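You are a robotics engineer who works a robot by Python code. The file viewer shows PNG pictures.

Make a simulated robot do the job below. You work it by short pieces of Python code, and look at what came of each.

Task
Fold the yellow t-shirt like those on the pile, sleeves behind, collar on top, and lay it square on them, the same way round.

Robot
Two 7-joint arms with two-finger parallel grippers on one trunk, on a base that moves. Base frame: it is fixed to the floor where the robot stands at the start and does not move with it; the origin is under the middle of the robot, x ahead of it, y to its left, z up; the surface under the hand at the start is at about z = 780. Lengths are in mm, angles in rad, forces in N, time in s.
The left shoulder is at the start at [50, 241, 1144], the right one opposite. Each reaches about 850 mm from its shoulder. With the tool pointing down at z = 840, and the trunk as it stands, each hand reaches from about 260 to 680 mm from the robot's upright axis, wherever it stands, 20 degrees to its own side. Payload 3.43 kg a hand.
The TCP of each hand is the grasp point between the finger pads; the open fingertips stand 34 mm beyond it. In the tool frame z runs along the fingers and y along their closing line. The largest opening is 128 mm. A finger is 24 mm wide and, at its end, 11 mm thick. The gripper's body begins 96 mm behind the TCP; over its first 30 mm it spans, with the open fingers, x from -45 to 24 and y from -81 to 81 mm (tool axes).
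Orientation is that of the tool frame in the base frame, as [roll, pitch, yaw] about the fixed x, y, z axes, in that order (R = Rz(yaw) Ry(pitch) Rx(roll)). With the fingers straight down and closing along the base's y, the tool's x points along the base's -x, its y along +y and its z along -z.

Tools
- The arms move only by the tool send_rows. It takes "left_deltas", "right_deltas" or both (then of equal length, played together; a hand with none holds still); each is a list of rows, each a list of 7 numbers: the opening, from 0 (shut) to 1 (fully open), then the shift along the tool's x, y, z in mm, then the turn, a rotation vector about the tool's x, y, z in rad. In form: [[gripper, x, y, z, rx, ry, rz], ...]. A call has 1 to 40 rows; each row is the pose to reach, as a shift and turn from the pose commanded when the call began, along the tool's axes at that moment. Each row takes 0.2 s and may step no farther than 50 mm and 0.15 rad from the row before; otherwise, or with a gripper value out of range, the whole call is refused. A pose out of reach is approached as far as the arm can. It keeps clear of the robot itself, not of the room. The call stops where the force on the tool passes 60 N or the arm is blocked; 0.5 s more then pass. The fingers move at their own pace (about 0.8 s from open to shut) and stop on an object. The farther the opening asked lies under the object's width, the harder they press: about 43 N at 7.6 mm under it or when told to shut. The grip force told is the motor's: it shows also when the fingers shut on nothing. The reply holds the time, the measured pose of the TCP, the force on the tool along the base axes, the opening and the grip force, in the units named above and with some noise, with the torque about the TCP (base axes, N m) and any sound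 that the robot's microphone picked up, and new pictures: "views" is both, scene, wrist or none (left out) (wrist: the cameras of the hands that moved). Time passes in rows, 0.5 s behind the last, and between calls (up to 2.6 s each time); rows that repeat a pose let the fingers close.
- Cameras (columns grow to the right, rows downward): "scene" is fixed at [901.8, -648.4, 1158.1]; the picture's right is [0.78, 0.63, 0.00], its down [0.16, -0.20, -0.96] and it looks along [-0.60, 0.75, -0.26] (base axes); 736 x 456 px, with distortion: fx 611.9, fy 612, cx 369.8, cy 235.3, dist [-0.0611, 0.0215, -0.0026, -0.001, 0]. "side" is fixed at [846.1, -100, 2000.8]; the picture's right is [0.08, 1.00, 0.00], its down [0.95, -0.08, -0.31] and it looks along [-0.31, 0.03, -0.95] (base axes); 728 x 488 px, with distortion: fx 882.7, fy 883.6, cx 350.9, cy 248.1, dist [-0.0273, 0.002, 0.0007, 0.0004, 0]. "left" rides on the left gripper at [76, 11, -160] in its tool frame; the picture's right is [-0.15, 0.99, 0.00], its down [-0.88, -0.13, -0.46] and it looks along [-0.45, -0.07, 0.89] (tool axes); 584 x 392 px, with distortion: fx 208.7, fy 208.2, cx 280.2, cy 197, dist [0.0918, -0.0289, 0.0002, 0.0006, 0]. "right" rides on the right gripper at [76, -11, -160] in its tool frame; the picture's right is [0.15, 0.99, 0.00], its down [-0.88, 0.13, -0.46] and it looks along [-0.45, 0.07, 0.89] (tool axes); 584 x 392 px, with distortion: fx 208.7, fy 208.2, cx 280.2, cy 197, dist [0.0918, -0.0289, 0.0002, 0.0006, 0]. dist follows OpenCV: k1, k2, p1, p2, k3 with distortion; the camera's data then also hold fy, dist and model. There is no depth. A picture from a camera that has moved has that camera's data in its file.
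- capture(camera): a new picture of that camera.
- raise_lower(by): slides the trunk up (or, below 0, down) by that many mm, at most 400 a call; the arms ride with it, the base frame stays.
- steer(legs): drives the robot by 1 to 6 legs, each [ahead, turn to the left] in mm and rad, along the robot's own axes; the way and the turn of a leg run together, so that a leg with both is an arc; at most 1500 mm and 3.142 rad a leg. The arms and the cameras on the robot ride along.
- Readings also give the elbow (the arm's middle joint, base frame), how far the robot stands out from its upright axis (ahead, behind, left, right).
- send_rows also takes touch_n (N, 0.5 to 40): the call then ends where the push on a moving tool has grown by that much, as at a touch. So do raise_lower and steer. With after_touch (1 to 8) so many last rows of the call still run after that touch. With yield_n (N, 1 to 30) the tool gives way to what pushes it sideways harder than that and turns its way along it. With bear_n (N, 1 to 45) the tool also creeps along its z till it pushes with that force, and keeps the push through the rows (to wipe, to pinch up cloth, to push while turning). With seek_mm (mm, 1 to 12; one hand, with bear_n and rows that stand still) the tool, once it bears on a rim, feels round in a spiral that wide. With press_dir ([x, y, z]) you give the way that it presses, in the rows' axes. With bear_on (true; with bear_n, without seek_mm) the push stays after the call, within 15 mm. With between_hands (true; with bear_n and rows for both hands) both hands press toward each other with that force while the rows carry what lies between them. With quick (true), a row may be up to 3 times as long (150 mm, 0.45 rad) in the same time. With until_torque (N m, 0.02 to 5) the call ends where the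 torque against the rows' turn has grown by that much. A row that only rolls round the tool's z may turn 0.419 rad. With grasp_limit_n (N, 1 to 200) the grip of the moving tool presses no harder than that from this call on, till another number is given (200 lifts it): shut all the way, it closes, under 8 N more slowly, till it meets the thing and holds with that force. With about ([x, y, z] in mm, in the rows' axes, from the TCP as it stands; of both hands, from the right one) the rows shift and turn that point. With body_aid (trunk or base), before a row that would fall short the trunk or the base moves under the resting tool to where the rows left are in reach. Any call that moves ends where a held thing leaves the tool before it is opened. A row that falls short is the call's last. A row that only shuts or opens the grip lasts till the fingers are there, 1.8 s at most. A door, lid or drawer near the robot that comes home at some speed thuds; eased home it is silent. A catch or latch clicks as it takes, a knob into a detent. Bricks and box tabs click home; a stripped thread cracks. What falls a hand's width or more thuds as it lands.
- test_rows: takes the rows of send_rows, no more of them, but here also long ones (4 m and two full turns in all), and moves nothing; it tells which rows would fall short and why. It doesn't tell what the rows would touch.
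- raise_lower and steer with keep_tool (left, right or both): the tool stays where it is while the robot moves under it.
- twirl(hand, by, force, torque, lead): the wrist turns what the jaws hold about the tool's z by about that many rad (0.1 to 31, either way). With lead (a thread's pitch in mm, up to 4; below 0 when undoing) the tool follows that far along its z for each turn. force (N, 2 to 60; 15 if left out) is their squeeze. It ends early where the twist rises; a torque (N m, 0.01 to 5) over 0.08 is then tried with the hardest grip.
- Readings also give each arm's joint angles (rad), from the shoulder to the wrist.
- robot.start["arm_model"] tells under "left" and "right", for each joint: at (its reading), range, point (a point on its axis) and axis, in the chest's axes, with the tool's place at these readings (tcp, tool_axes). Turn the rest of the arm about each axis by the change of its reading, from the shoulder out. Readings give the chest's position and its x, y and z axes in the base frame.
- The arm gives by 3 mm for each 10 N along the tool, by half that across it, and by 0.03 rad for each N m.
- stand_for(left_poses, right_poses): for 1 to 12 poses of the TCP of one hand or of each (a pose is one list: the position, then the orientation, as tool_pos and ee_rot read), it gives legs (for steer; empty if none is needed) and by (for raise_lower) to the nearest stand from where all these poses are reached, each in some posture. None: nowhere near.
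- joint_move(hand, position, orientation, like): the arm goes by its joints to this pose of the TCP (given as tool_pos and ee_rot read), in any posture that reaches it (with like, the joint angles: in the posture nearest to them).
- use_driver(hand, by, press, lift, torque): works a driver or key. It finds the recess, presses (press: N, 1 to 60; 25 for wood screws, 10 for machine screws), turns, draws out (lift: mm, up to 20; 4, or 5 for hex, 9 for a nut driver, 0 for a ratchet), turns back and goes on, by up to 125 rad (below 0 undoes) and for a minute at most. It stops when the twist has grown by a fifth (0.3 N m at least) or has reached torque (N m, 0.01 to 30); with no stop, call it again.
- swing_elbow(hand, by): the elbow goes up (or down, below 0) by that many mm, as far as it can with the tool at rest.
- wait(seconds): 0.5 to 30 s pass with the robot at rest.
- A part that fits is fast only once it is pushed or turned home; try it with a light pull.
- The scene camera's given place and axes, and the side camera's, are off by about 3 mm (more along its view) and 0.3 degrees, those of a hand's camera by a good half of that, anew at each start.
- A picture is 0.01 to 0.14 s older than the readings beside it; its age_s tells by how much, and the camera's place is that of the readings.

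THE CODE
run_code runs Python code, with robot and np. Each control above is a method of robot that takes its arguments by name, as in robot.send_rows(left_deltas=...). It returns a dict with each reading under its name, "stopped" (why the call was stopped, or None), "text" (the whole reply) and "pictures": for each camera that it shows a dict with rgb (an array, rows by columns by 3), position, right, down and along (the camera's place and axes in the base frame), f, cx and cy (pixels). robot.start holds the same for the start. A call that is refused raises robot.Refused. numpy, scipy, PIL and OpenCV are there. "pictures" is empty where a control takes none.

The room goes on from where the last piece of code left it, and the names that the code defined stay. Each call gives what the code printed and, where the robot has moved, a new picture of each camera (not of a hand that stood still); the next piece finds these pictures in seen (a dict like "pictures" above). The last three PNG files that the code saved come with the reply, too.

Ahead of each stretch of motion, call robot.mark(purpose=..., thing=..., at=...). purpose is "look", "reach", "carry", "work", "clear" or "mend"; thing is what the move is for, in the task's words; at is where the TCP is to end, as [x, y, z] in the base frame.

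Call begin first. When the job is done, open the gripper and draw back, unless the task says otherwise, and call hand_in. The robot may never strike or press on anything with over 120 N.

Request:
begin()

```text
The code runs in /workdir/runs/start0.
clock: 0.0
left_tool_pos: [474.4, 119.2, 1133.9]
left_ee_rot: [-3.136, 0.0, 3.142]
left_force: [0.0, 0.0, 0.0]
left_ft_torque: [0.0, 0.0, 0.0]
left_finger_gap: 128.0
left_gripper_force: 0.1
left_joint angles: [2.218, 0.415, -1.819, 1.384, -0.997, 1.709, -2.206]
left_elbow: [285.0, 348.0, 1316.0]
right_tool_pos: [391.5, -256.3, 1127.7]
right_ee_rot: [3.142, 0.002, 3.14]
right_force: [0.0, 0.0, 0.0]
right_ft_torque: [0.0, 0.0, 0.0]
right_finger_gap: 128.0
right_gripper_force: 0.0
right_joint angles: [-0.401, 2.389, 0.761, 1.82, -0.812, 1.55, -2.423]
right_elbow: [155.0, -443.0, 1356.0]
trunk travel left (down, up): [-316.0, 85.0]
robot x, y, heading: [-1.2, 0.1, 0.005]
stands out: [520.0, 280.0, 420.0, 520.0]
chest position: [-0.0, -0.0, 1144.5]
chest axes: [[1.0, 0.0, 0.0], [0.0, 1.0, 0.0], [0.0, 0.0, 1.0]]
at 0 s; pictures: scene, right, left, side
```

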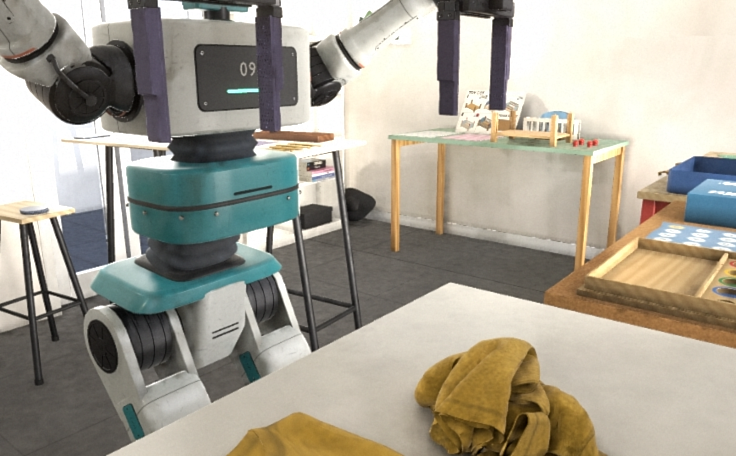

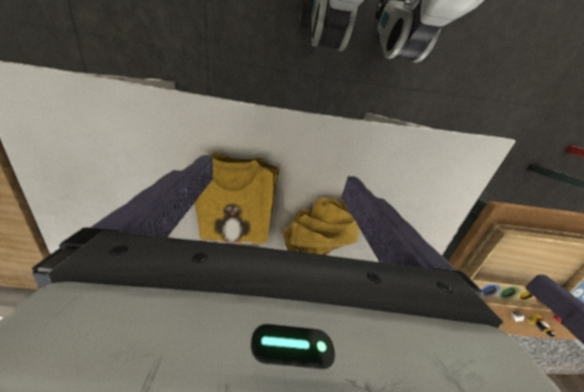

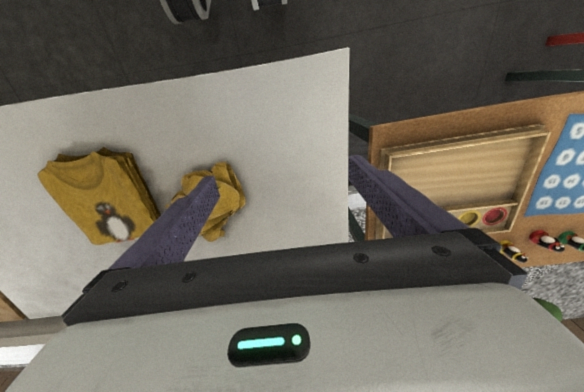

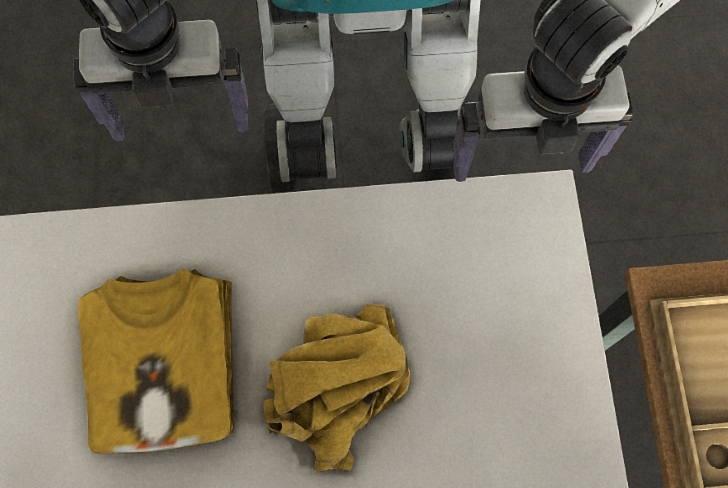

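```python
import cv2, os, json
from PIL import Image
print(robot.start.keys())
for k,v in robot.start['pictures'].items():
    print(k,{a:(b if a!='rgb' else b.shape) for a,b in v.items()})
print(robot.start['text'])
print(robot.start['arm_model'])
print(os.getcwd(), os.listdir('.'))
print([m for m in dir(robot) if not m.startswith('_')])
def save(name,img,s=1,crop=None):
    if crop is not None:
        x0,y0,x1,y1=crop; img=img[y0:y1,x0:x1]
    if s!=1: img=cv2.resize(img,None,fx=s,fy=s,interpolation=cv2.INTER_CUBIC)
    Image.fromarray(np.ascontiguousarray(img)).save(name)
P0=robot.start['pictures']
save('a.png',P0['side']['rgb'],4,(60,250,430,488))
save('b.png',P0['scene']['rgb'],3,(200,290,660,456))
save('c.png',P0['right']['rgb'],5,(170,130,390,270))
```

```text
dict_keys(['stopped', 'text', 'clock', 'left_tool_pos', 'left_ee_rot', 'left_force', 'left_ft_torque', 'left_finger_gap', 'left_gripper_force', 'left_joint angles', 'left_elbow', 'right_tool_pos', 'right_ee_rot', 'right_force', 'right_ft_torque', 'right_finger_gap', 'right_gripper_force', 'right_joint angles', 'right_elbow', 'trunk travel left (down, up)', 'robot x, y, heading', 'stands out', 'chest position', 'chest axes', 'pictures', 'arm_model'])
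scene {'position': array([ 901.8, -648.4, 1158.1]), 'right': array([0.7794, 0.6265, 0.    ]), 'down': array([ 0.1644, -0.2045, -0.965 ]), 'along': array([-0.6046,  0.7521, -0.2624]), 'f': 611.9, 'cx': 369.8, 'cy': 235.3, 'fy': 612.0, 'dist': array([-0.0611,  0.0215, -0.0026, -0.001 ,  0.    ]), 'model': 'radial', 'age_s': 0.055, 'rgb': (456, 736, 3)}
right {'position': array([ 314.7, -267.2, 1287.1]), 'right': array([-1.457e-01,  9.894e-01, -1.000e-04]), 'down': array([0.8804, 0.1297, 0.4562]), 'along': array([ 0.4514,  0.0665, -0.8899]), 'f': 208.7, 'cx': 280.2, 'cy': 197.0, 'fy': 208.2, 'dist': array([ 0.0918, -0.0289,  0.0002,  0.0006,  0.    ]), 'model': 'radial', 'age_s': 0.019, 'rgb': (392, 584, 3)}
left {'position': array([ 398.9,  131.4, 1293.6]), 'right': array([ 0.1463,  0.9893, -0.0048]), 'down': array([ 0.8805, -0.128 ,  0.4565]), 'along': array([ 0.4509, -0.071 , -0.8897]), 'f': 208.7, 'cx': 280.2, 'cy': 197.0, 'fy': 208.2, 'dist': array([ 0.0918, -0.0289,  0.0002,  0.0006,  0.    ]), 'model': 'radial', 'age_s': 0.031, 'rgb': (392, 584, 3)}
side {'position': array([ 846.1, -100. , 2000.8]), 'right': array([0.0806, 0.9968, 0.    ]), 'down': array([ 0.947 , -0.0765, -0.3119]), 'along': array([-0.3109,  0.0251, -0.9501]), 'f': 882.7, 'cx': 350.9, 'cy': 248.1, 'fy': 883.6, 'dist': array([-0.0273,  0.002 ,  0.0007,  0.0004,  0.    ]), 'model': 'radial', 'age_s': 0.064, 'rgb': (488, 728, 3)}
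clock: 0.0
left_tool_pos: [474.4, 119.2, 1133.9]
left_ee_rot: [-3.136, 0.0, 3.142]
left_force: [0.0, 0.0, 0.0]
left_ft_torque: [0.0, 0.0, 0.0]
left_finger_gap: 128.0
left_gripper_force: 0.1
left_joint angles: [2.218, 0.415, -1.819, 1.384, -0.997, 1.709, -2.206]
left_elbow: [285.0, 348.0, 1316.0]
right_tool_pos: [391.5, -256.3, 1127.7]
right_ee_rot: [3.142, 0.002, 3.14]
right_force: [0.0, 0.0, 0.0]
right_ft_torque: [0.0, 0.0, 0.0]
right_finger_gap: 128.0
right_gripper_force: 0.0
right_joint angles: [-0.401, 2.389, 0.761, 1.82, -0.812, 1.55, -2.423]
right_elbow: [155.0, -443.0, 1356.0]
trunk travel left (down, up): [-316.0, 85.0]
robot x, y, heading: [-1.2, 0.1, 0.005]
stands out: [520.0, 280.0, 420.0, 520.0]
chest position: [-0.0, -0.0, 1144.5]
chest axes: [[1.0, 0.0, 0.0], [0.0, 1.0, 0.0], [0.0, 0.0, 1.0]]
{'left': {'at': [2.21849, 0.41452, -1.81811, 1.3837, -0.99746, 1.70938, -2.20557], 'range': [[-1.15192, 2.96706], [-0.40143, 2.56563], [-2.56563, 2.56563], [0.03491, 2.51327], [-2.86234, 2.86234], [-2.00713, 2.00713], [-3.00197, 3.00197]], 'point': [[50.0, 176.8, 0.0], [50.0, 241.2, 0.0], [117.9, 278.6, 51.4], [285.5, 348.3, 172.0], [354.4, 283.0, 196.4], [474.2, 120.4, 225.4], [474.2, 120.1, 170.4]], 'axis': [[0.0, -1.0, 0.0], [-0.6034, 0.0, 0.7975], [-0.7299, -0.4028, -0.5522], [0.5064, 0.2241, -0.8327], [-0.5869, 0.797, -0.1424], [0.8054, 0.5927, -0.0022], [-0.0008, 0.0048, 1.0]], 'slides': [False, False, False, False, False, False, False], 'tcp': [474.4, 119.2, -10.6], 'tool_axes': [[-1.0, 0.0003, -0.0008], [0.0004, 1.0, -0.0048], [0.0008, -0.0048, -1.0]]}, 'right': {'at': [-0.40125, 2.3897, 0.76131, 1.8209, -0.8114, 1.54985, -2.42304], 'range': [[-1.15192, 2.96706], [-0.40143, 2.56563], [-2.56563, 2.56563], [0.03491, 2.51327], [-2.86234, 2.86234], [-2.00713, 2.00713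], [-3.00197, 3.00197]], 'point': [[50.0, -176.7, 0.0], [50.0, -241.1, 0.0], [76.5, -304.7, 62.5], [155.4, -442.8, 211.5], [237.5, -390.4, 223.3], [391.2, -256.3, 219.2], [391.3, -256.3, 164.2]], 'axis': [[0.0, -1.0, 0.0], [-0.9206, 0.0, 0.3905], [0.2853, -0.683, 0.6725], [-0.442, 0.5288, 0.7246], [0.7534, 0.6573, -0.0201], [-0.6575, 0.7535, -0.0008], [0.0012, 0.0, -1.0]], 'slides': [False, False, False, False, False, False, False], 'tcp': [391.5, -256.3, -16.8], 'tool_axes': [[-1.0, 0.0011, -0.0012], [0.0011, 1.0, 0.0], [0.0012, 0.0, -1.0]]}}
/workdir/runs/start0 ['now.json', '.link', '.new', '.mark', '.shown', 'printed.txt', 'pics']
['Refused', 'start']
at 0 s; pictures: a.png, b.png, c.png
```

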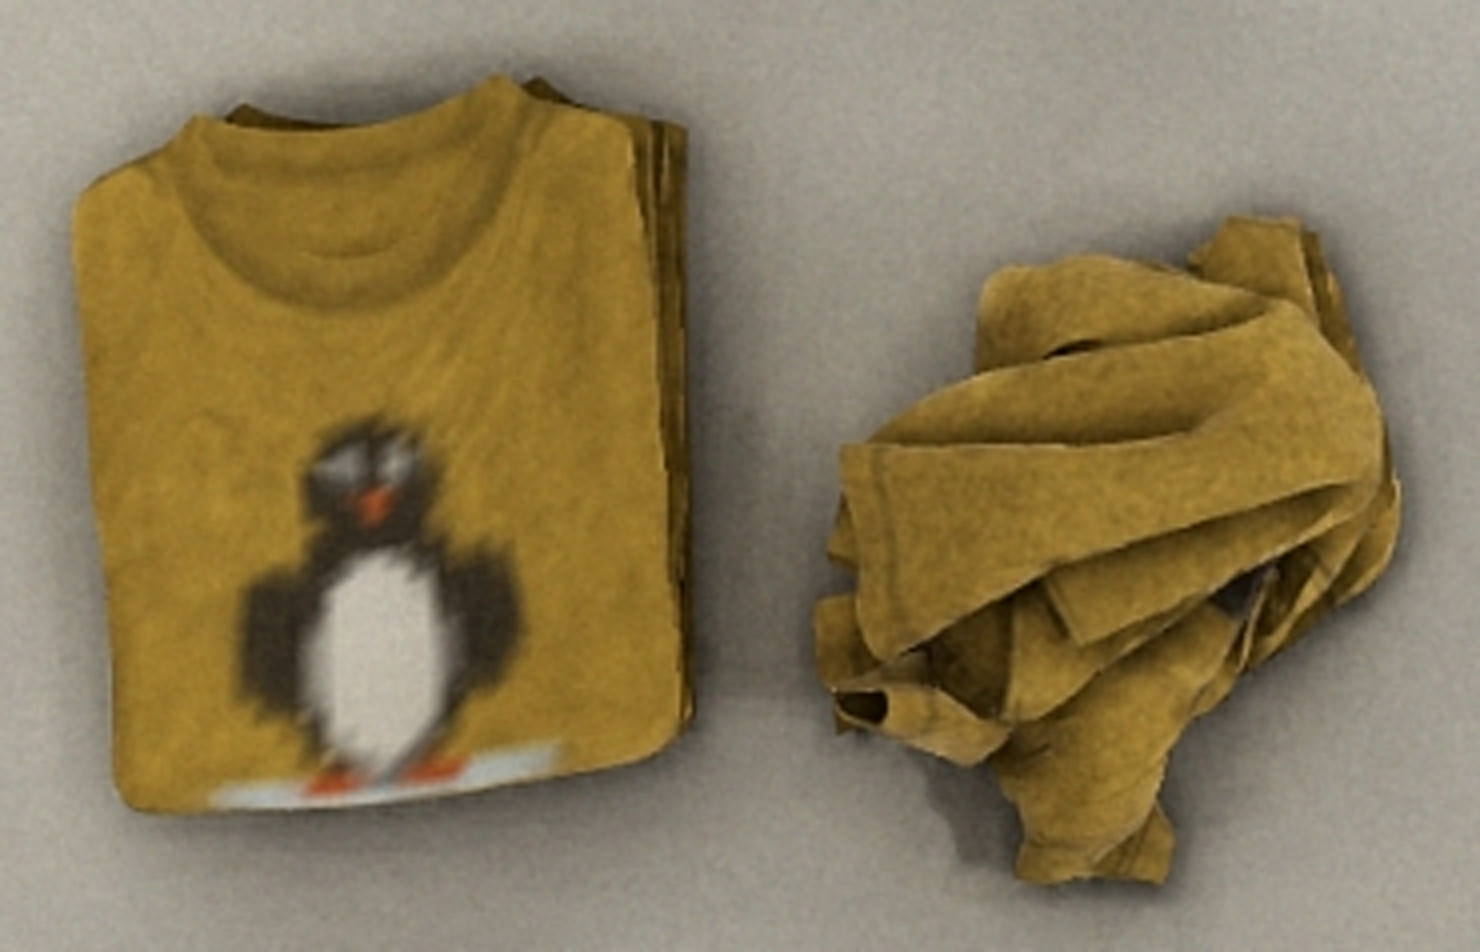

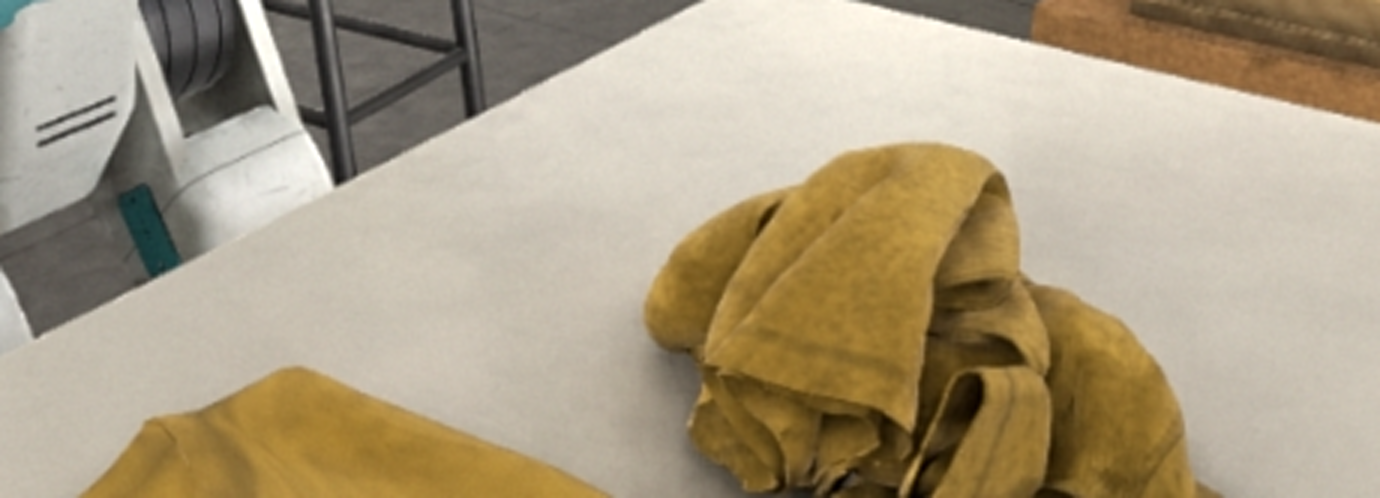

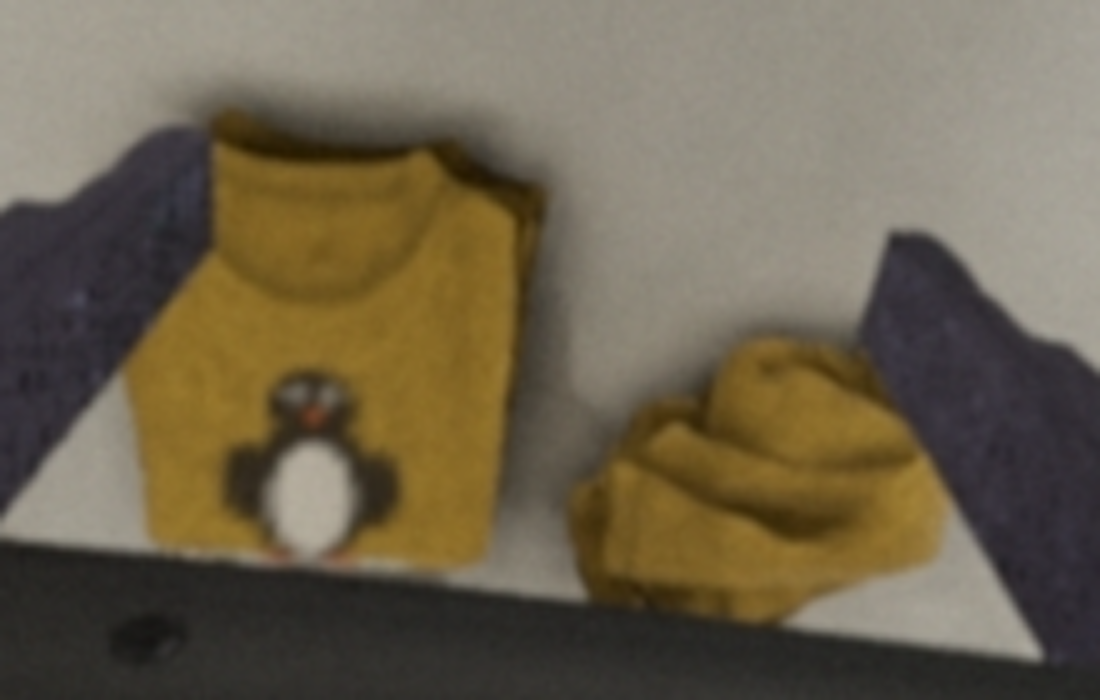

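```python
from scipy.spatial.transform import Rotation as Rot
def KD(c):
    return np.array([[c['f'],0,c['cx']],[0,c.get('fy',c['f']),c['cy']],[0,0,1.]]), np.array(c.get('dist',np.zeros(5)),float)
def ray(c,u,v):
    K,D=KD(c)
    p=cv2.undistortPointsIter(np.array([[[u,v]]],float),K,D,None,None,(3,50,1e-9))[0,0]
    d=p[0]*np.array(c['right'])+p[1]*np.array(c['down'])+np.array(c['along'])
    return np.array(c['position'],float),d/np.linalg.norm(d)
def onz(c,u,v,z=780):
    o,d=ray(c,u,v); return o+d*(z-o[2])/d[2]
def proj(c,P):
    P=np.atleast_2d(np.array(P,float))-np.array(c['position'])
    Q=np.stack([P@np.array(c['right']),P@np.array(c['down']),P@np.array(c['along'])],1)
    K,D=KD(c)
    x=Q[:,0]/Q[:,2];y=Q[:,1]/Q[:,2];r2=x*x+y*y
    k=1+D[0]*r2+D[1]*r2**2+D[4]*r2**3
    xd=x*k+2*D[2]*x*y+D[3]*(r2+2*x*x); yd=y*k+D[2]*(r2+2*y*y)+2*D[3]*x*y
    out=np.stack([K[0,0]*xd+K[0,2],K[1,1]*yd+K[1,2]],1)
    out[(Q[:,2]<=0)|(r2>3.0)]=-1e4
    return out
def tri(*obs):
    A=np.zeros((3,3));b=np.zeros(3);rs=[]
    for c,u,v in obs:
        o,d=ray(c,u,v);M=np.eye(3)-np.outer(d,d);A+=M;b+=M@o;rs.append((o,M))
    p=np.linalg.solve(A,b)
    return p.round(1),[round(float(np.linalg.norm(M@(p-o))),1) for o,M in rs]
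def ortho(c,z=780,xr=(250,950),yr=(-800,400),s=1.0,grid=True):
    # image: rows = x increasing downward, cols = y increasing to right (like side cam)
    xs=np.arange(xr[0],xr[1],1/s);ys=np.arange(yr[0],yr[1],1/s)
    X,Y=np.meshgrid(xs,ys,indexing='ij')
    uv=proj(c,np.stack([X.ravel(),Y.ravel(),np.full(X.size,z)],1)).astype(np.float32)
    im=cv2.remap(c['rgb'],uv[:,0].reshape(X.shape),uv[:,1].reshape(X.shape),cv2.INTER_CUBIC)
    if grid:
        im=im.copy();ov=im.copy()
        for x in range(int(np.ceil(xr[0]/50)*50),xr[1],50):
            r=int((x-xr[0])*s);cv2.line(ov,(0,r),(im.shape[1],r),(0,90,255),1);cv2.putText(im,str(x),(2,r-2),0,0.45,(255,0,0),1);cv2.putText(ov,str(x),(2,r-2),0,0.45,(255,0,0),1)
        for y in range(int(np.ceil(yr[0]/50)*50),yr[1],50):
            r=int((y-yr[0])*s);cv2.line(ov,(r,0),(r,im.shape[0]),(0,90,255),1);cv2.putText(im,str(y),(r+2,12),0,0.45,(255,0,0),1);cv2.putText(ov,str(y),(r+2,12),0,0.45,(255,0,0),1)
        im=cv2.addWeighted(im,0.72,ov,0.28,0)
    return im
S,C,L,R=P0['side'],P0['scene'],P0['left'],P0['right']
print('corner',tri((S,572.5,170),(C,451,283),(L,349,47),(R,514,140)))
print('pile collar', tri((S,60+497/4,250+76/4),(C,200+152/3,290+420/3),(R,170+428/5,130+150/5)))
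print('pile shoulder', tri((S,60+625/4,250+120/4),(C,200+297/3,290+367/3)))
print('beak',tri((S,60+373/4,250+505/4),(R,170+313/5,130+414/5),(L,104,211)))
print('sleeve c1',tri((S,60+843/4,250+446/4),(C,200+705/3,290+365/3)))
print('sleeve c2',tri((S,60+880/4,250+660/4),(C,200+915/3,290+430/3)))
print('top',tri((S,60+1350/4,250+470/4),(C,200+995/3,290+170/3)))
for p in [(0,216),(572,170),(627,487),(0,487),(727,487)]: print(p,onz(S,*p))
for p in [(0,62),(514,140),(49,252),(450,262)]: print('R',p,onz(R,*p))
for p in [(349,47),(349,240),(0,290),(30,318),(60,315)]: print('L',p,onz(L,*p))
save('a.png',ortho(S,s=1.2)); save('b.png',ortho(R,s=1.0,yr=(-1100,400),xr=(250,1100))); save('c.png',ortho(L,s=1.0,yr=(-1100,500),xr=(250,1300)))
```

```text
corner (array([351.4, 273.5, 778.3]), [1.7, 1.2, 1.2, 0.3])
pile collar (array([ 469. , -304. ,  807.8]), [2.1, 1.4, 0.9])
pile shoulder (array([ 491.7, -258.8,  815.7]), [2.2, 2.2])
beak (array([ 616. , -349.7,  820.4]), [3.2, 1.6, 3.7])
sleeve c1 (array([ 614.5, -188.6,  829.6]), [1.0, 1.0])
sleeve c2 (array([ 686.8, -180.2,  829.7]), [1.3, 1.3])
top (array([639.4, -21.1, 845.3]), [1.4, 1.4])
(0, 216) [ 354.78990988 -581.59064504  780.        ]
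(572, 170) [350.37452246 273.19051923 780.        ]
(627, 487) [812.31558486 274.38009397 780.        ]
(0, 487) [ 745.05164406 -565.39974598  780.        ]
(727, 487) [823.81454144 409.07622984 780.        ]
R (0, 62) [ 357.99231944 -813.82891863  780.        ]
R (514, 140) [351.50311992 271.45783487 780.        ]
R (49, 252) [ 850.55306493 -874.41858995  780.        ]
R (450, 262) [718.08054759 318.18306274 780.        ]
L (349, 47) [351.65070102 271.7243332  780.        ]
L (349, 240) [835.07846312 275.95089073 780.        ]
L (0, 290) [ 868.74881195 -880.17615867  780.        ]
L (30, 318) [1015.26057555 -874.8844968   780.        ]
L (60, 315) [1016.42615449 -760.20283289  780.        ]
at 0 s; pictures: a.png, b.png, c.png
```

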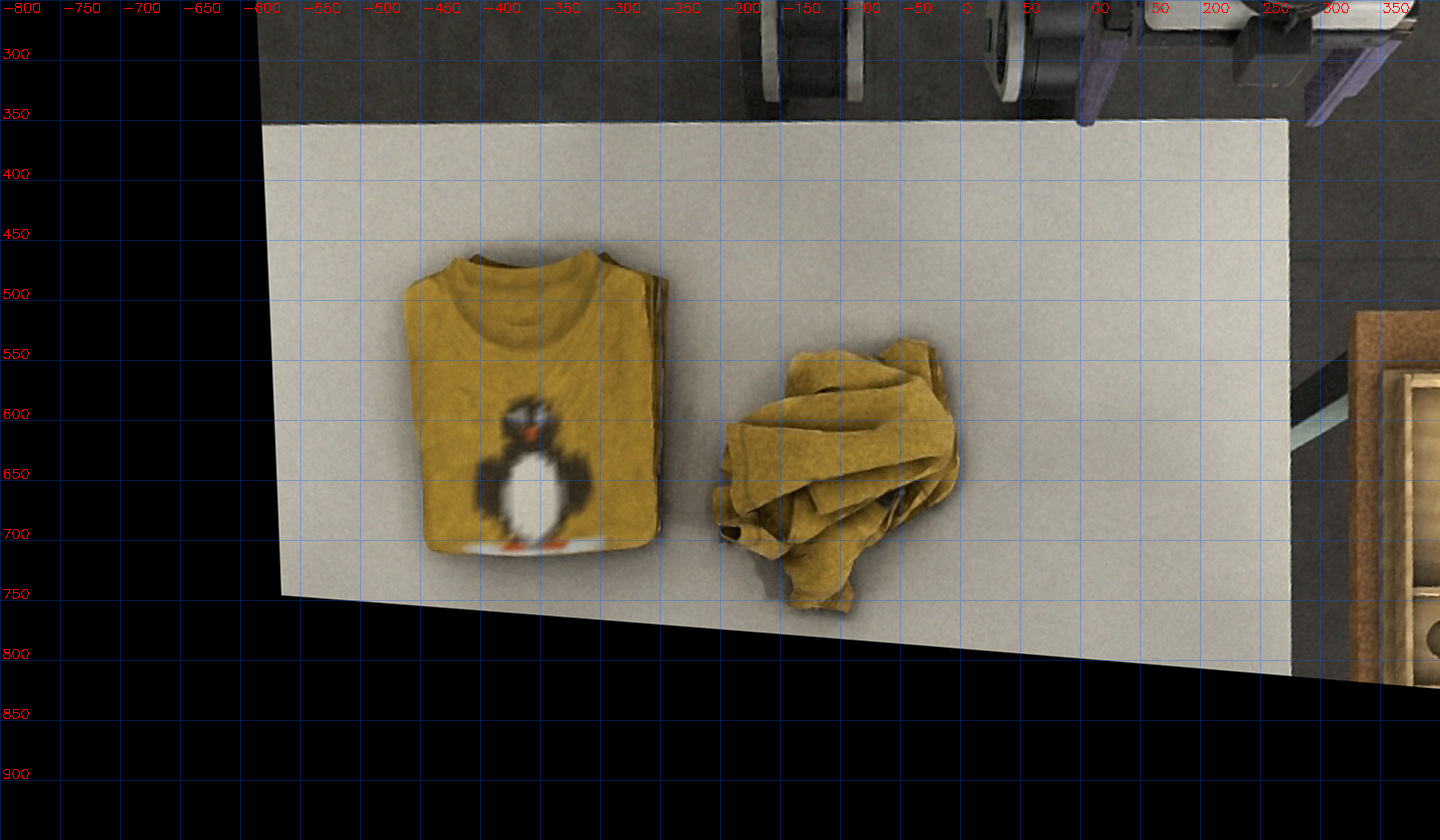

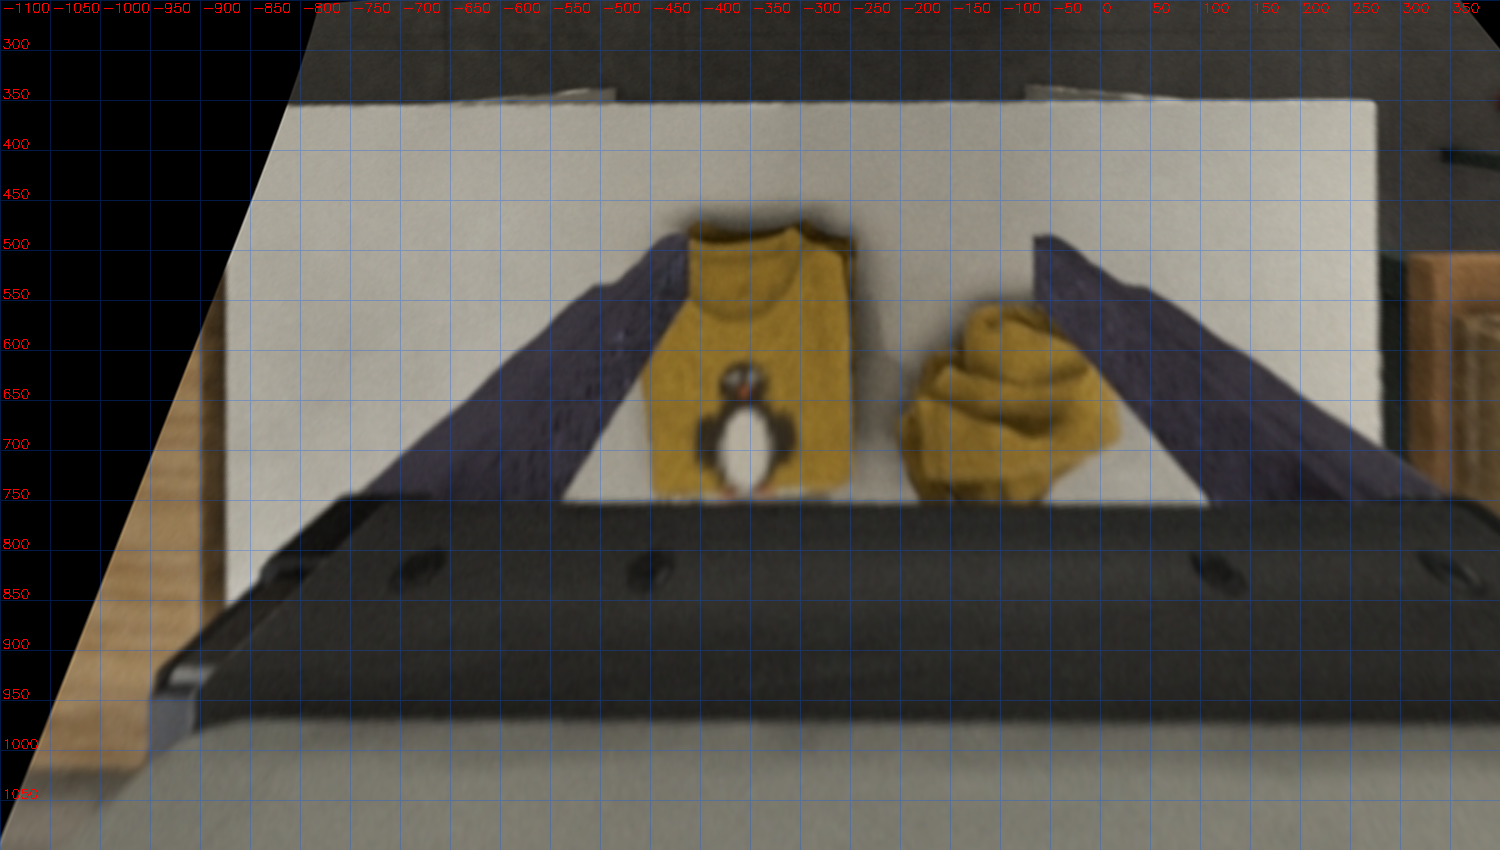

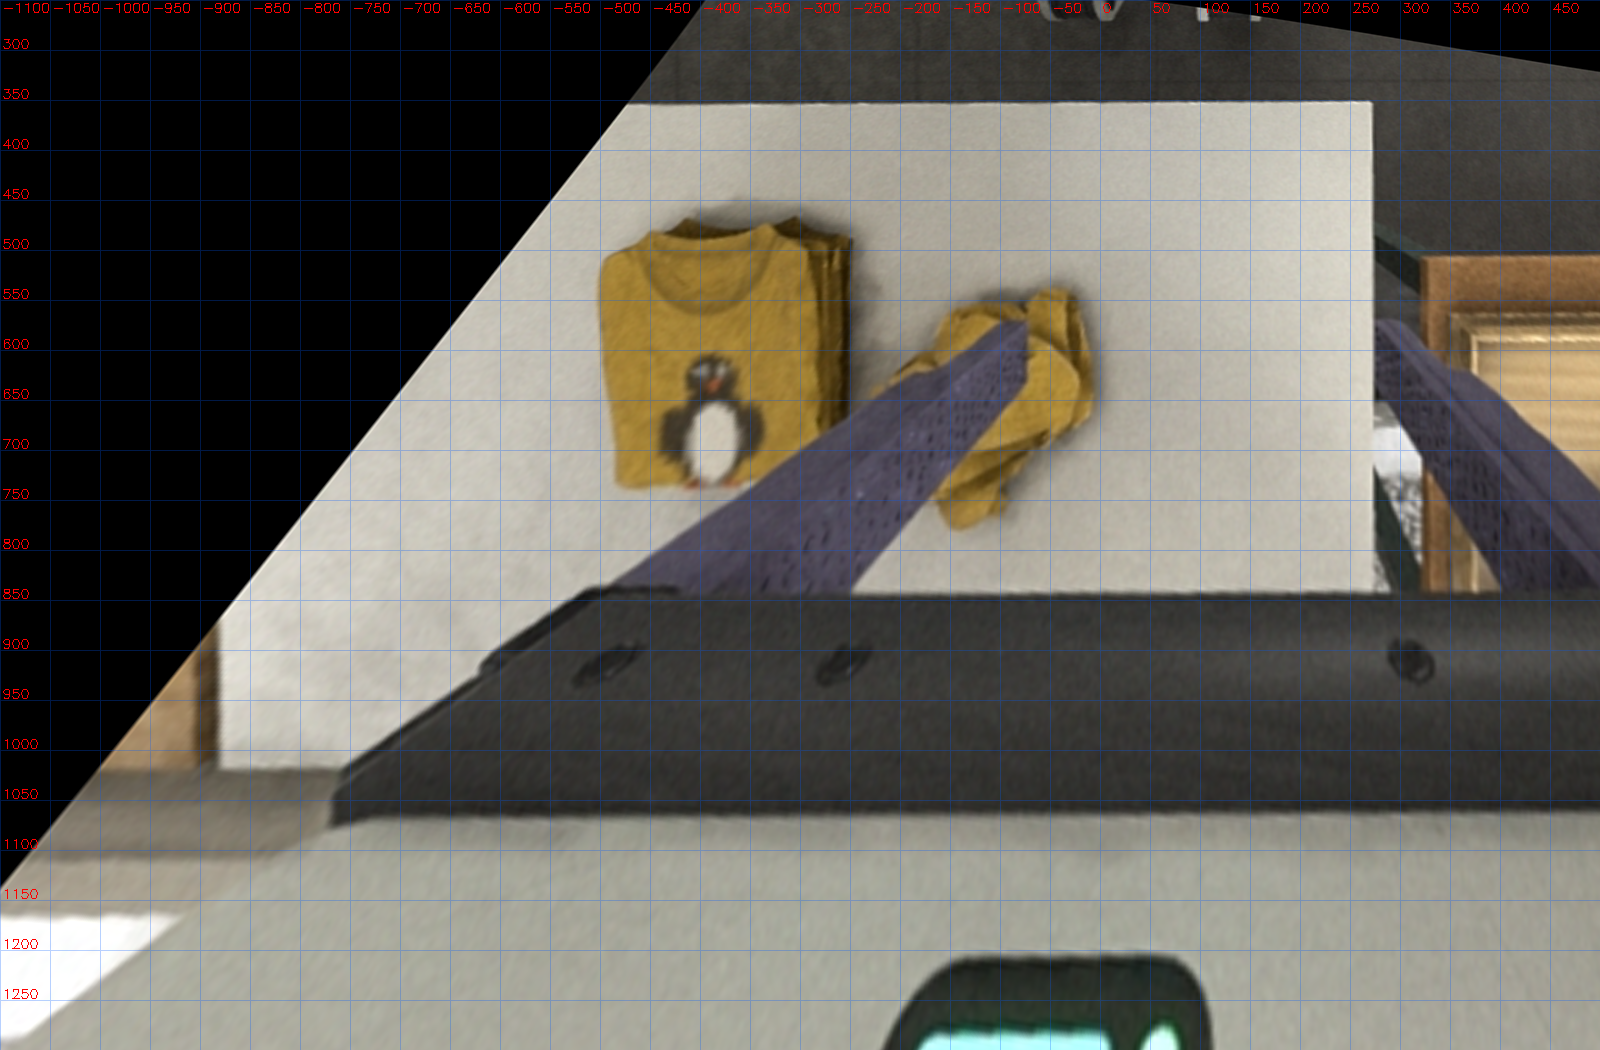

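```python
def cap(name,n=6):
    acc=None
    for i in range(n):
        r=robot.capture(camera=name); c=dict(r['pictures'][name])
        acc=c['rgb'].astype(np.float32) if acc is None else acc+c['rgb']
    c['rgb']=np.clip(acc/n+0.5,0,255).astype(np.uint8); c['f32']=acc/n
    return c
def enh(img,g=0.75,sh=0.8,sig=1.2):
    f=img.astype(np.float32)
    f=f+sh*(f-cv2.GaussianBlur(f,(0,0),sig))
    f=np.clip(f/255,0,1)**g
    return (f*255).astype(np.uint8)
r=robot.capture(camera='side'); print(r['text'], r.keys())
S0=cap('side',8);C0=cap('scene',8)
save('a.png',enh(S0['rgb']),7,(250,295,425,480))
save('b.png',enh(C0['rgb']),7,(405,325,615,456))
```

```text
taken dict_keys(['stopped', 'text', 'taken', 'pictures'])
at 0 s; pictures: a.png, b.png
```

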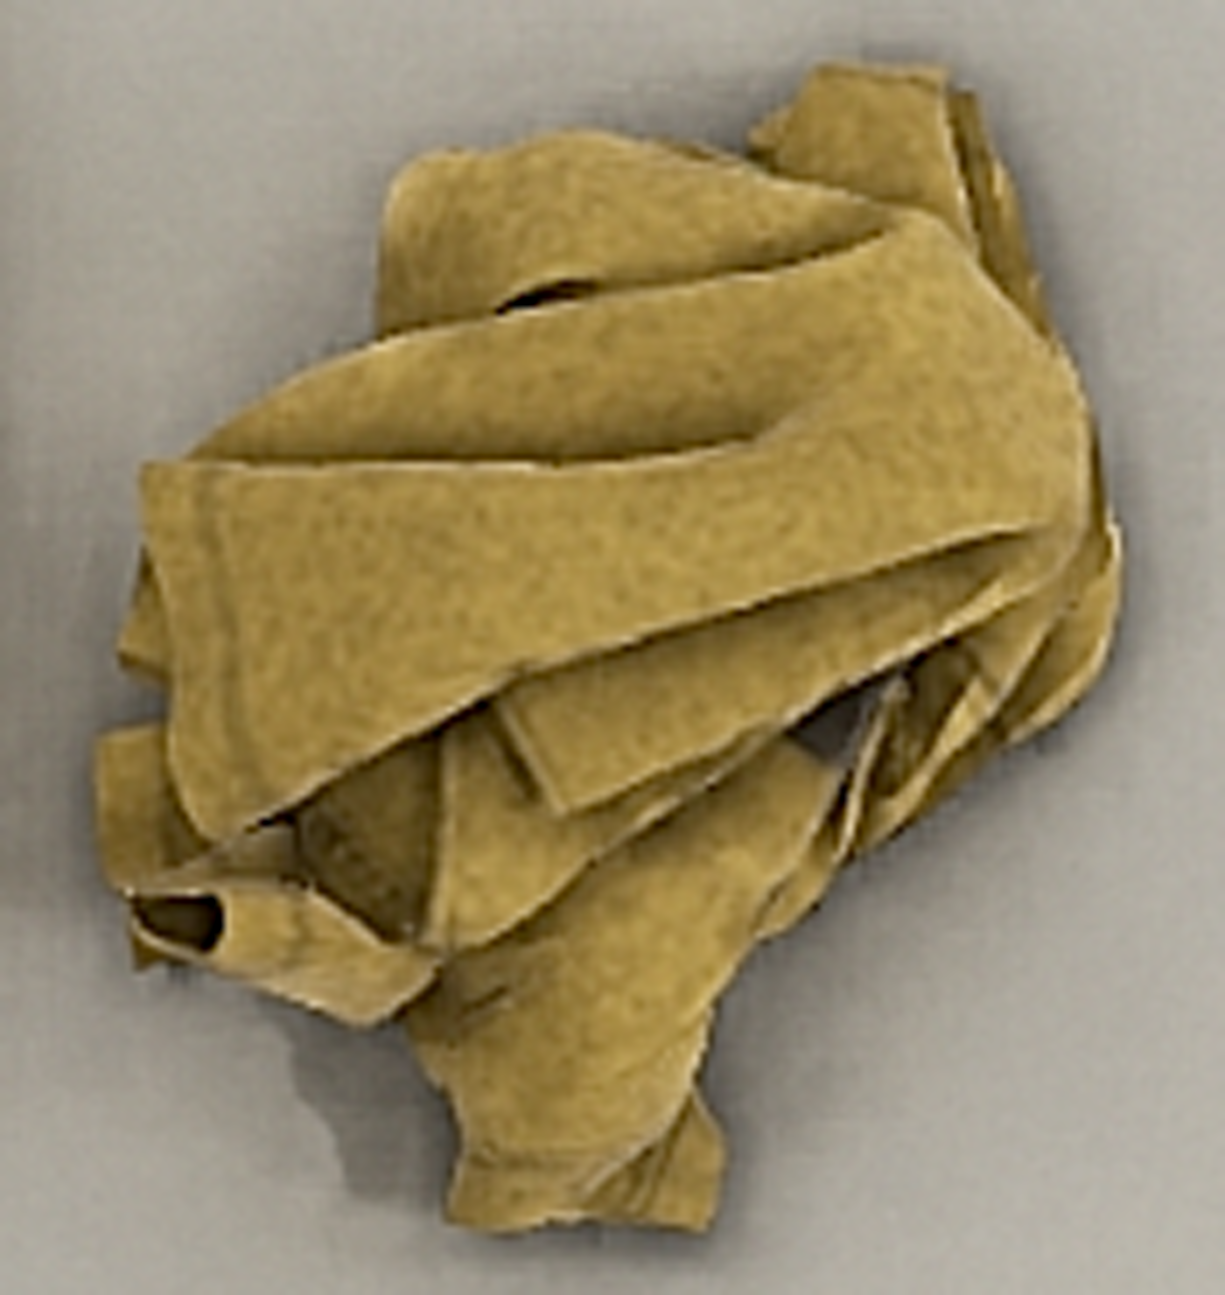

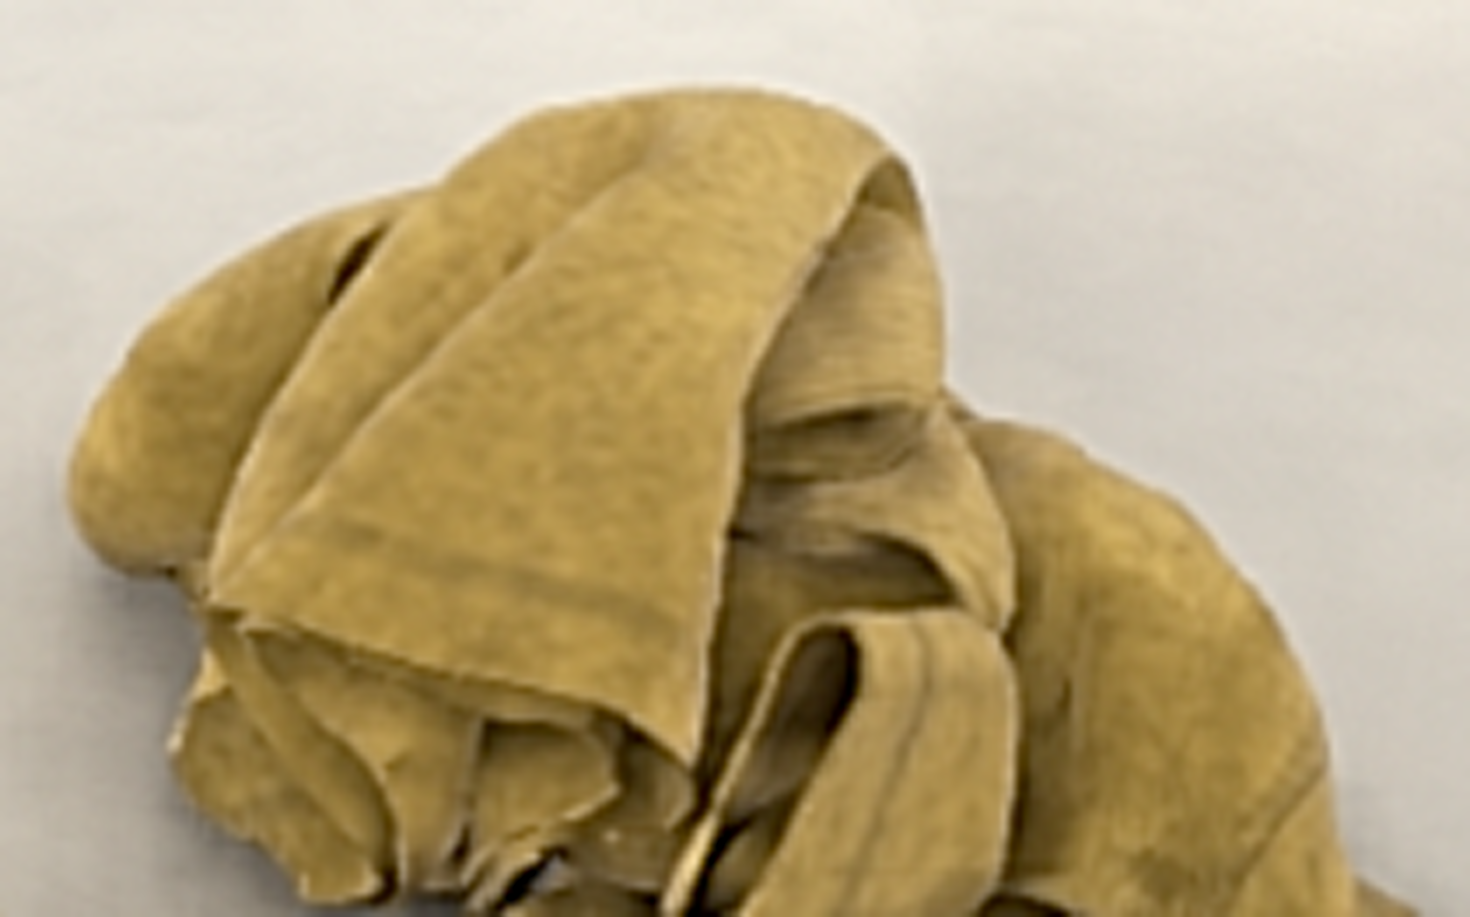

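```python
from scipy.spatial.transform import Slerp
from scipy.interpolate import PchipInterpolator, CubicSpline
ST={'r':robot.start}
CMD={}
def meas(h,r=None):
    r=r or ST['r']; return np.array(r[h+'_tool_pos'],float),Rot.from_euler('xyz',r[h+'_ee_rot']).as_matrix()
for h in('left','right'):
    p,Rm=meas(h);CMD[h]=[p,Rm,1.0]
def unit(v): v=np.array(v,float);return v/np.linalg.norm(v)
def ori(z,x=None,y=None):
    z=unit(z)
    if x is not None:
        x=np.array(x,float);x=unit(x-z*(x@z));y=np.cross(z,x)
    else:
        y=np.array(y,float);y=unit(y-z*(y@z));x=np.cross(y,z)
    return np.stack([x,y,z],1)
def zdir(head,tilt):
    h,t=np.radians([head,tilt]);return np.array([np.sin(t)*np.cos(h),np.sin(t)*np.sin(h),-np.cos(t)])
RD=np.diag([-1.,1,-1])
def yt(yaw,head=0,tilt=0):
    # fingers down, turned by yaw about the vertical, then leaned so that they point toward 'head'
    h=np.radians(head);ax=np.array([np.sin(h),-np.cos(h),0])
    return Rot.from_rotvec(ax*np.radians(tilt)).as_matrix()@Rot.from_euler('z',yaw,degrees=True).as_matrix()@RD
def tcp(tip,Rm,d=34): return np.array(tip,float)-d*Rm[:,2]
def dense(h,wps,start=None,smooth=True,N=400):
    # wps: list of (pos|None,R|None,grip|None); returns dense path and the parameter of each waypoint
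    p,Rm,g=start or CMD[h];ps=[np.array(p,float)];Rs=[Rm];gs=[g]
    for w in wps:
        ps.append(ps[-1] if w[0] is None else np.array(w[0],float));Rs.append(Rs[-1] if w[1] is None else w[1]);gs.append(gs[-1] if w[2] is None else w[2])
    return np.array(ps),Rot.from_matrix(np.array(Rs)),np.array(gs,float)
def plan(left=None,right=None,v=42,w=0.135,smooth=True,ease=True,n=None):
    H={h:dense(h,x) for h,x in(('left',left),('right',right)) if x}
    m=len(next(iter(H.values()))[0]);seg=np.zeros(m-1)
    for ps,Rs,gs in H.values():
        assert len(ps)==m
        seg=np.maximum(seg,np.maximum(np.linalg.norm(np.diff(ps,axis=0),axis=1)/v,(Rs[:-1].inv()*Rs[1:]).magnitude()/w))
    seg=np.maximum(seg,0.5);T=np.r_[0,np.cumsum(seg)]
    n0=n or max(1,int(np.ceil(T[-1]+(1 if ease and T[-1]>2 else 0))))
    for n_ in range(n0,200):
        sp=np.ones(n_)
        if ease and n_>=4: sp[0]=sp[-1]=0.5
        t=np.minimum(np.cumsum(sp)/sp.sum()*T[-1],T[-1]);out={};ok=True
        for h,(ps,Rs,gs) in H.items():
            P=PchipInterpolator(T,ps)(t) if smooth and m>2 else np.stack([np.interp(t,T,ps[:,i]) for i in range(3)],1)
            Q=Slerp(T,Rs)(t);G=np.interp(t,T,gs)
            dP=np.linalg.norm(np.diff(np.vstack([ps[0],P]),axis=0),axis=1).max()
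            QQ=Rot.concatenate([Rs[:1],Q]);dQ=(QQ[:-1].inv()*QQ[1:]).magnitude().max()
            if dP>min(49,v*1.25) or dQ>0.147: ok=False
            out[h]=[(P[i],Q[i].as_matrix(),float(G[i])) for i in range(n_)]
        if ok: return out
def torows(h,seq):
    p0,R0,_=CMD[h]
    return [[float(np.clip(g,0,1))]+[float(a) for a in R0.T@(p-p0)]+[float(a) for a in Rot.from_matrix(R0.T@Rm).as_rotvec()] for p,Rm,g in seq]
def brief(r):
    s='t=%.1f stopped=%s'%(r.get('clock',0),r['stopped'])
    for h in('left','right'):
        if h+'_tool_pos' in r:
            p,Rm=meas(h,r);s+='\n %s tcp %s tip %s F %s gap %s gf %s q %s'%(h,p.round(0),(p+34*Rm[:,2]).round(0),r[h+'_force'],r[h+'_finger_gap'],r[h+'_gripper_force'],r[h+'_joint angles'])
    return s
def run(pl,show=True,**kw):
    n=len(next(iter(pl.values())))
    for i in range(0,n,40):
        args={h+'_deltas':torows(h,s[i:i+40]) for h,s in pl.items()}
        r=robot.send_rows(**args,**kw);ST['r']=r
        for h,s in pl.items():
            p,Rm,g=s[i:i+40][-1];pm,Rmm=meas(h,r)
            e=np.linalg.norm(pm-p);a=Rot.from_matrix(Rm.T@Rmm).magnitude()
            if r['stopped'] or e>4 or a>0.03 or 'bear_n' in kw:
                CMD[h]=[pm,Rmm,g]
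                if e>4 or a>0.03: print('  off',h,(pm-p).round(1),round(a,3))
            else: CMD[h]=[p,Rm,g]
        if r['stopped']: break
    if show: print(brief(r))
    extra=[l for l in r['text'].split('\n') if not any(l.startswith(k) for k in('left_','right_','clock','trunk travel','robot x','stands out','chest'))]
    if extra: print(extra)
    return r
def test(pl):
    n=len(next(iter(pl.values())));idx=np.unique(np.linspace(0,n-1,min(n,40)).round().astype(int))
    r=robot.test_rows(**{h+'_deltas':torows(h,[s[i] for i in idx]) for h,s in pl.items()});print(n,'rows:',r['text']);return r
def sync():
    for h in('left','right'):
        p,Rm=meas(h);CMD[h][0]=p;CMD[h][1]=Rm
# arm model
AM=robot.start['arm_model']
def fk(h,q,chest=None):
    m=AM[h];T=np.eye(4);pts=[]
    for i in range(7):
        a=unit(m['axis'][i]);p=np.array(m['point'][i]);pts.append(T[:3,:3]@p+T[:3,3])
        Ri=Rot.from_rotvec(a*(q[i]-m['at'][i])).as_matrix();Ti=np.eye(4);Ti[:3,:3]=Ri;Ti[:3,3]=p-Ri@p;T=T@Ti
    c=np.array(ST['r']['chest position']) if chest is None else np.array(chest)
    return T[:3,:3]@np.array(m['tcp'])+T[:3,3]+c,T[:3,:3]@np.array(m['tool_axes']).T,np.array(pts)+c
print(fk('right',robot.start['right_joint angles'])[:2])
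print('loop',tri((S,281.4,424.3),(C,526.4,414.3)))
print('corner',tri((S,250+215/7,295+838/7),(C,405+693/7,325+770/7)))
print('wheels',tri((S,305,178),(R,333,52)),tri((S,428,168),(R,408,60)))
Rg=ori(zdir(60,45),x=[-1,0.5,0]); print(Rg.round(2))
pre=tcp(np.array([672,-172,826])-110*Rg[:,2],Rg);print(pre)
pl=plan(right=[(pre,Rg,0.35),(tcp([672,-172,826],Rg),None,None)]);test(pl)
```

```text
(array([ 391.78972953, -256.64865373, 1127.89114139]), array([[-9.99996776e-01,  2.26214459e-03,  1.99529702e-03],
       [ 2.26294834e-03,  9.99997965e-01,  4.01159587e-04],
       [-1.99438547e-03,  4.04352967e-04, -9.99998649e-01]]))
loop (array([ 703.5, -177. ,  855.3]), [2.6, 2.6])
corner (array([ 685.9, -179.5,  827.1]), [1.1, 1.1])
wheels (array([ 203.8, -127.4,  491.2]), [8.2, 8.2]) (array([200. , 101.4, 496.9]), [11.4, 11.4])
[[-0.88  0.32  0.35]
 [ 0.47  0.63  0.61]
 [-0.03  0.71 -0.71]]
[ 621.08831175 -260.18163074  927.82337649]
11 rows: right hand would fall short: row 8, 9, 10, 11 (row 8: joint 1, 7 at its end (1 is at the shoulder); short by 4.0 mm and 0.017 rad; another posture of the arm reaches the last pose; with body_aid the robot looks for a place from which the rows are in reach)
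at 0 s; pictures: scene, side
```

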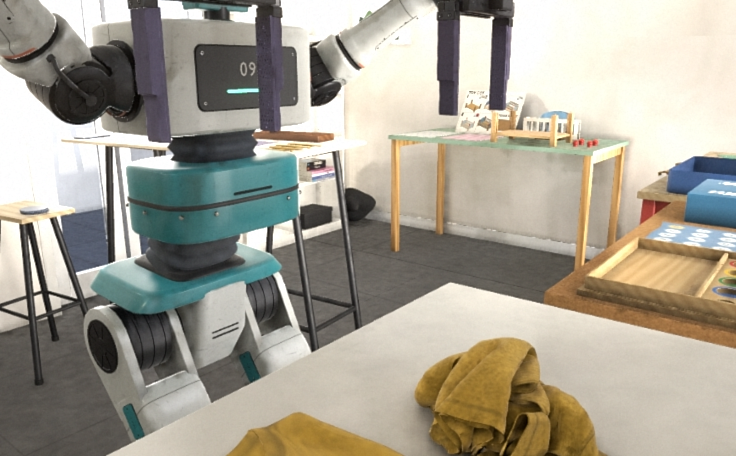

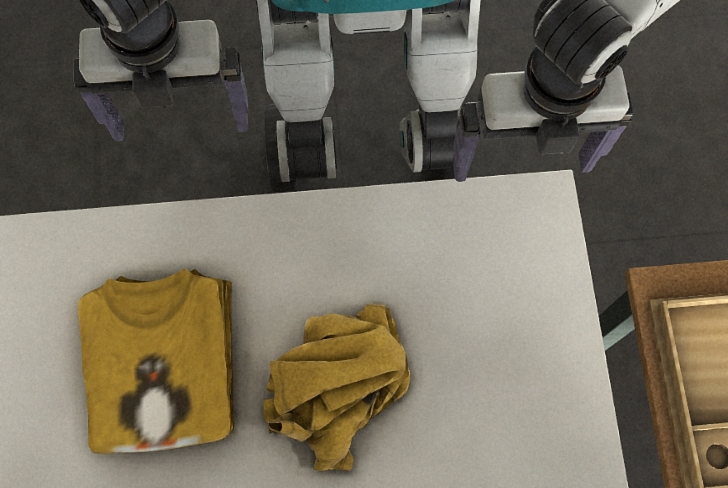

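```python
from scipy.optimize import least_squares
LIM=np.array(AM['left']['range'])
_ax={h:np.array([unit(a) for a in AM[h]['axis']]) for h in AM};_pt={h:np.array(AM[h]['point']) for h in AM}
def rod(a,t):
    K=np.array([[0,-a[2],a[1]],[a[2],0,-a[0]],[-a[1],a[0],0]]);return np.eye(3)+np.sin(t)*K+(1-np.cos(t))*K@K
def fkj(h,q,chest):
    m=AM[h];Rm=np.eye(3);t=np.zeros(3);pts=np.zeros((7,3));axs=np.zeros((7,3))
    for i in range(7):
        p=_pt[h][i];pts[i]=Rm@p+t;axs[i]=Rm@_ax[h][i]
        Ri=rod(_ax[h][i],q[i]-m['at'][i]);t=t+Rm@(p-Ri@p);Rm=Rm@Ri
    P=Rm@np.array(m['tcp'])+t
    J=np.vstack([np.cross(axs,P-pts).T,axs.T*200])
    return P+chest,Rm@np.array(m['tool_axes']).T,pts+chest,J
def ik(h,p,Rm,q0,chest=None,it=60,cen=0.15):
    chest=np.array(ST['r']['chest position'] if chest is None else chest,float);q=np.array(q0,float)
    mid=LIM.mean(1);hw=(LIM[:,1]-LIM[:,0])/2
    for k in range(it):
        P,Q,pts,J=fkj(h,q,chest);e=np.r_[p-P,200*Rot.from_matrix(Rm@Q.T).as_rotvec()]
        Ji=J.T@np.linalg.inv(J@J.T+25*np.eye(6));dq=Ji@e
        if k<it-8: dq+=(np.eye(7)-Ji@J)@(-cen*((q-mid)/hw)**5)
        dq*=min(1,0.4/max(1e-9,np.abs(dq).max()));q=np.clip(q+dq,LIM[:,0]+.01,LIM[:,1]-.01)
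    P,Q,pts,J=fkj(h,q,chest);e=np.r_[p-P,200*Rot.from_matrix(Rm@Q.T).as_rotvec()]
    return q,np.linalg.norm(e),pts
def iks(h,p,Rm,n=25,chest=None,show=True):
    rng=np.random.default_rng(0);out=[]
    for i in range(n):
        q,e,pts=ik(h,p,Rm,rng.uniform(LIM[:,0]*.8,LIM[:,1]*.8),chest,it=80,cen=0.6)
        if e<2 and not any(np.abs(q-o[0]).max()<0.5 for o in out): out.append((q,np.minimum(q-LIM[:,0],LIM[:,1]-q).min(),pts[3]))
    out.sort(key=lambda o:-o[1])
    if show:
        for o in out: print('  ',o[0].round(2),'margin %.2f'%o[1],'elbow',o[2].round())
    return out
for nm,Rg in (('cam near',ori(zdir(60,45),x=[-0.866,0.5,0])),('cam far',ori(zdir(60,45),x=[0.866,-0.5,0]))):
    print(nm);iks('right',tcp([672,-172,826],Rg),Rg)
for yaw in(0,90,180,270):
    print('down yaw',yaw);iks('right',np.array([520,-100,814.]),yt(yaw))
```

```text
cam near
   [ 0.97  0.56 -0.77  1.03  1.52 -1.13  0.65] margin 0.88 elbow [ 281. -393. 1004.]
   [ 1.07  0.63 -1.02  1.03 -1.43  1.02 -2.5 ] margin 0.51 elbow [ 285. -409. 1029.]
   [ 0.86 -0.    0.37  1.03  0.48 -1.63  0.33] margin 0.38 elbow [ 296. -248.  955.]
   [ 1.43 -0.32  1.77  1.03 -0.81 -1.51 -0.33] margin 0.08 elbow [ 347. -161. 1098.]
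cam far
   [ 1.13  0.65 -1.15  1.03 -1.33  0.97  0.63] margin 1.00 elbow [ 287. -414. 1042.]
   [ 0.97  0.56 -0.78  1.03  1.52 -1.12 -2.49] margin 0.51 elbow [ 281. -394. 1005.]
   [ 1.59 -0.26  2.11  1.03  2.05  1.37 -0.43] margin 0.14 elbow [ 354. -177. 1140.]
   [ 1.58 -0.27  2.09  1.03 -1.08 -1.38  2.71] margin 0.13 elbow [ 354. -176. 1138.]
down yaw 0
   [ 1.47  0.37 -1.72  1.36 -1.62  1.37 -2.14] margin 0.64 elbow [ 344. -336. 1112.]
   [ 1.39  0.38 -1.6   1.36  1.43 -1.44  0.99] margin 0.56 elbow [ 340. -338. 1091.]
down yaw 90
   [ 1.39  0.38 -1.6   1.36  1.43 -1.44 -0.58] margin 0.56 elbow [ 340. -338. 1091.]
   [ 1.44  0.38 -1.68  1.36 -1.66  1.39  2.57] margin 0.44 elbow [ 343. -337. 1105.]
down yaw 180
   [ 1.47  0.37 -1.72  1.36 -1.63  1.37  1.  ] margin 0.64 elbow [ 344. -336. 1111.]
   [ 1.41  0.38 -1.62  1.36  1.44 -1.43 -2.15] margin 0.58 elbow [ 341. -338. 1095.]
down yaw 270
   [ 1.47  0.37 -1.72  1.36 -1.63  1.37 -0.57] margin 0.64 elbow [ 344. -336. 1111.]
   [ 1.28  0.38 -1.43  1.36  1.3  -1.54  2.54] margin 0.46 elbow [ 334. -336. 1063.]
at 0 s; pictures: none, as the robot has not moved
```

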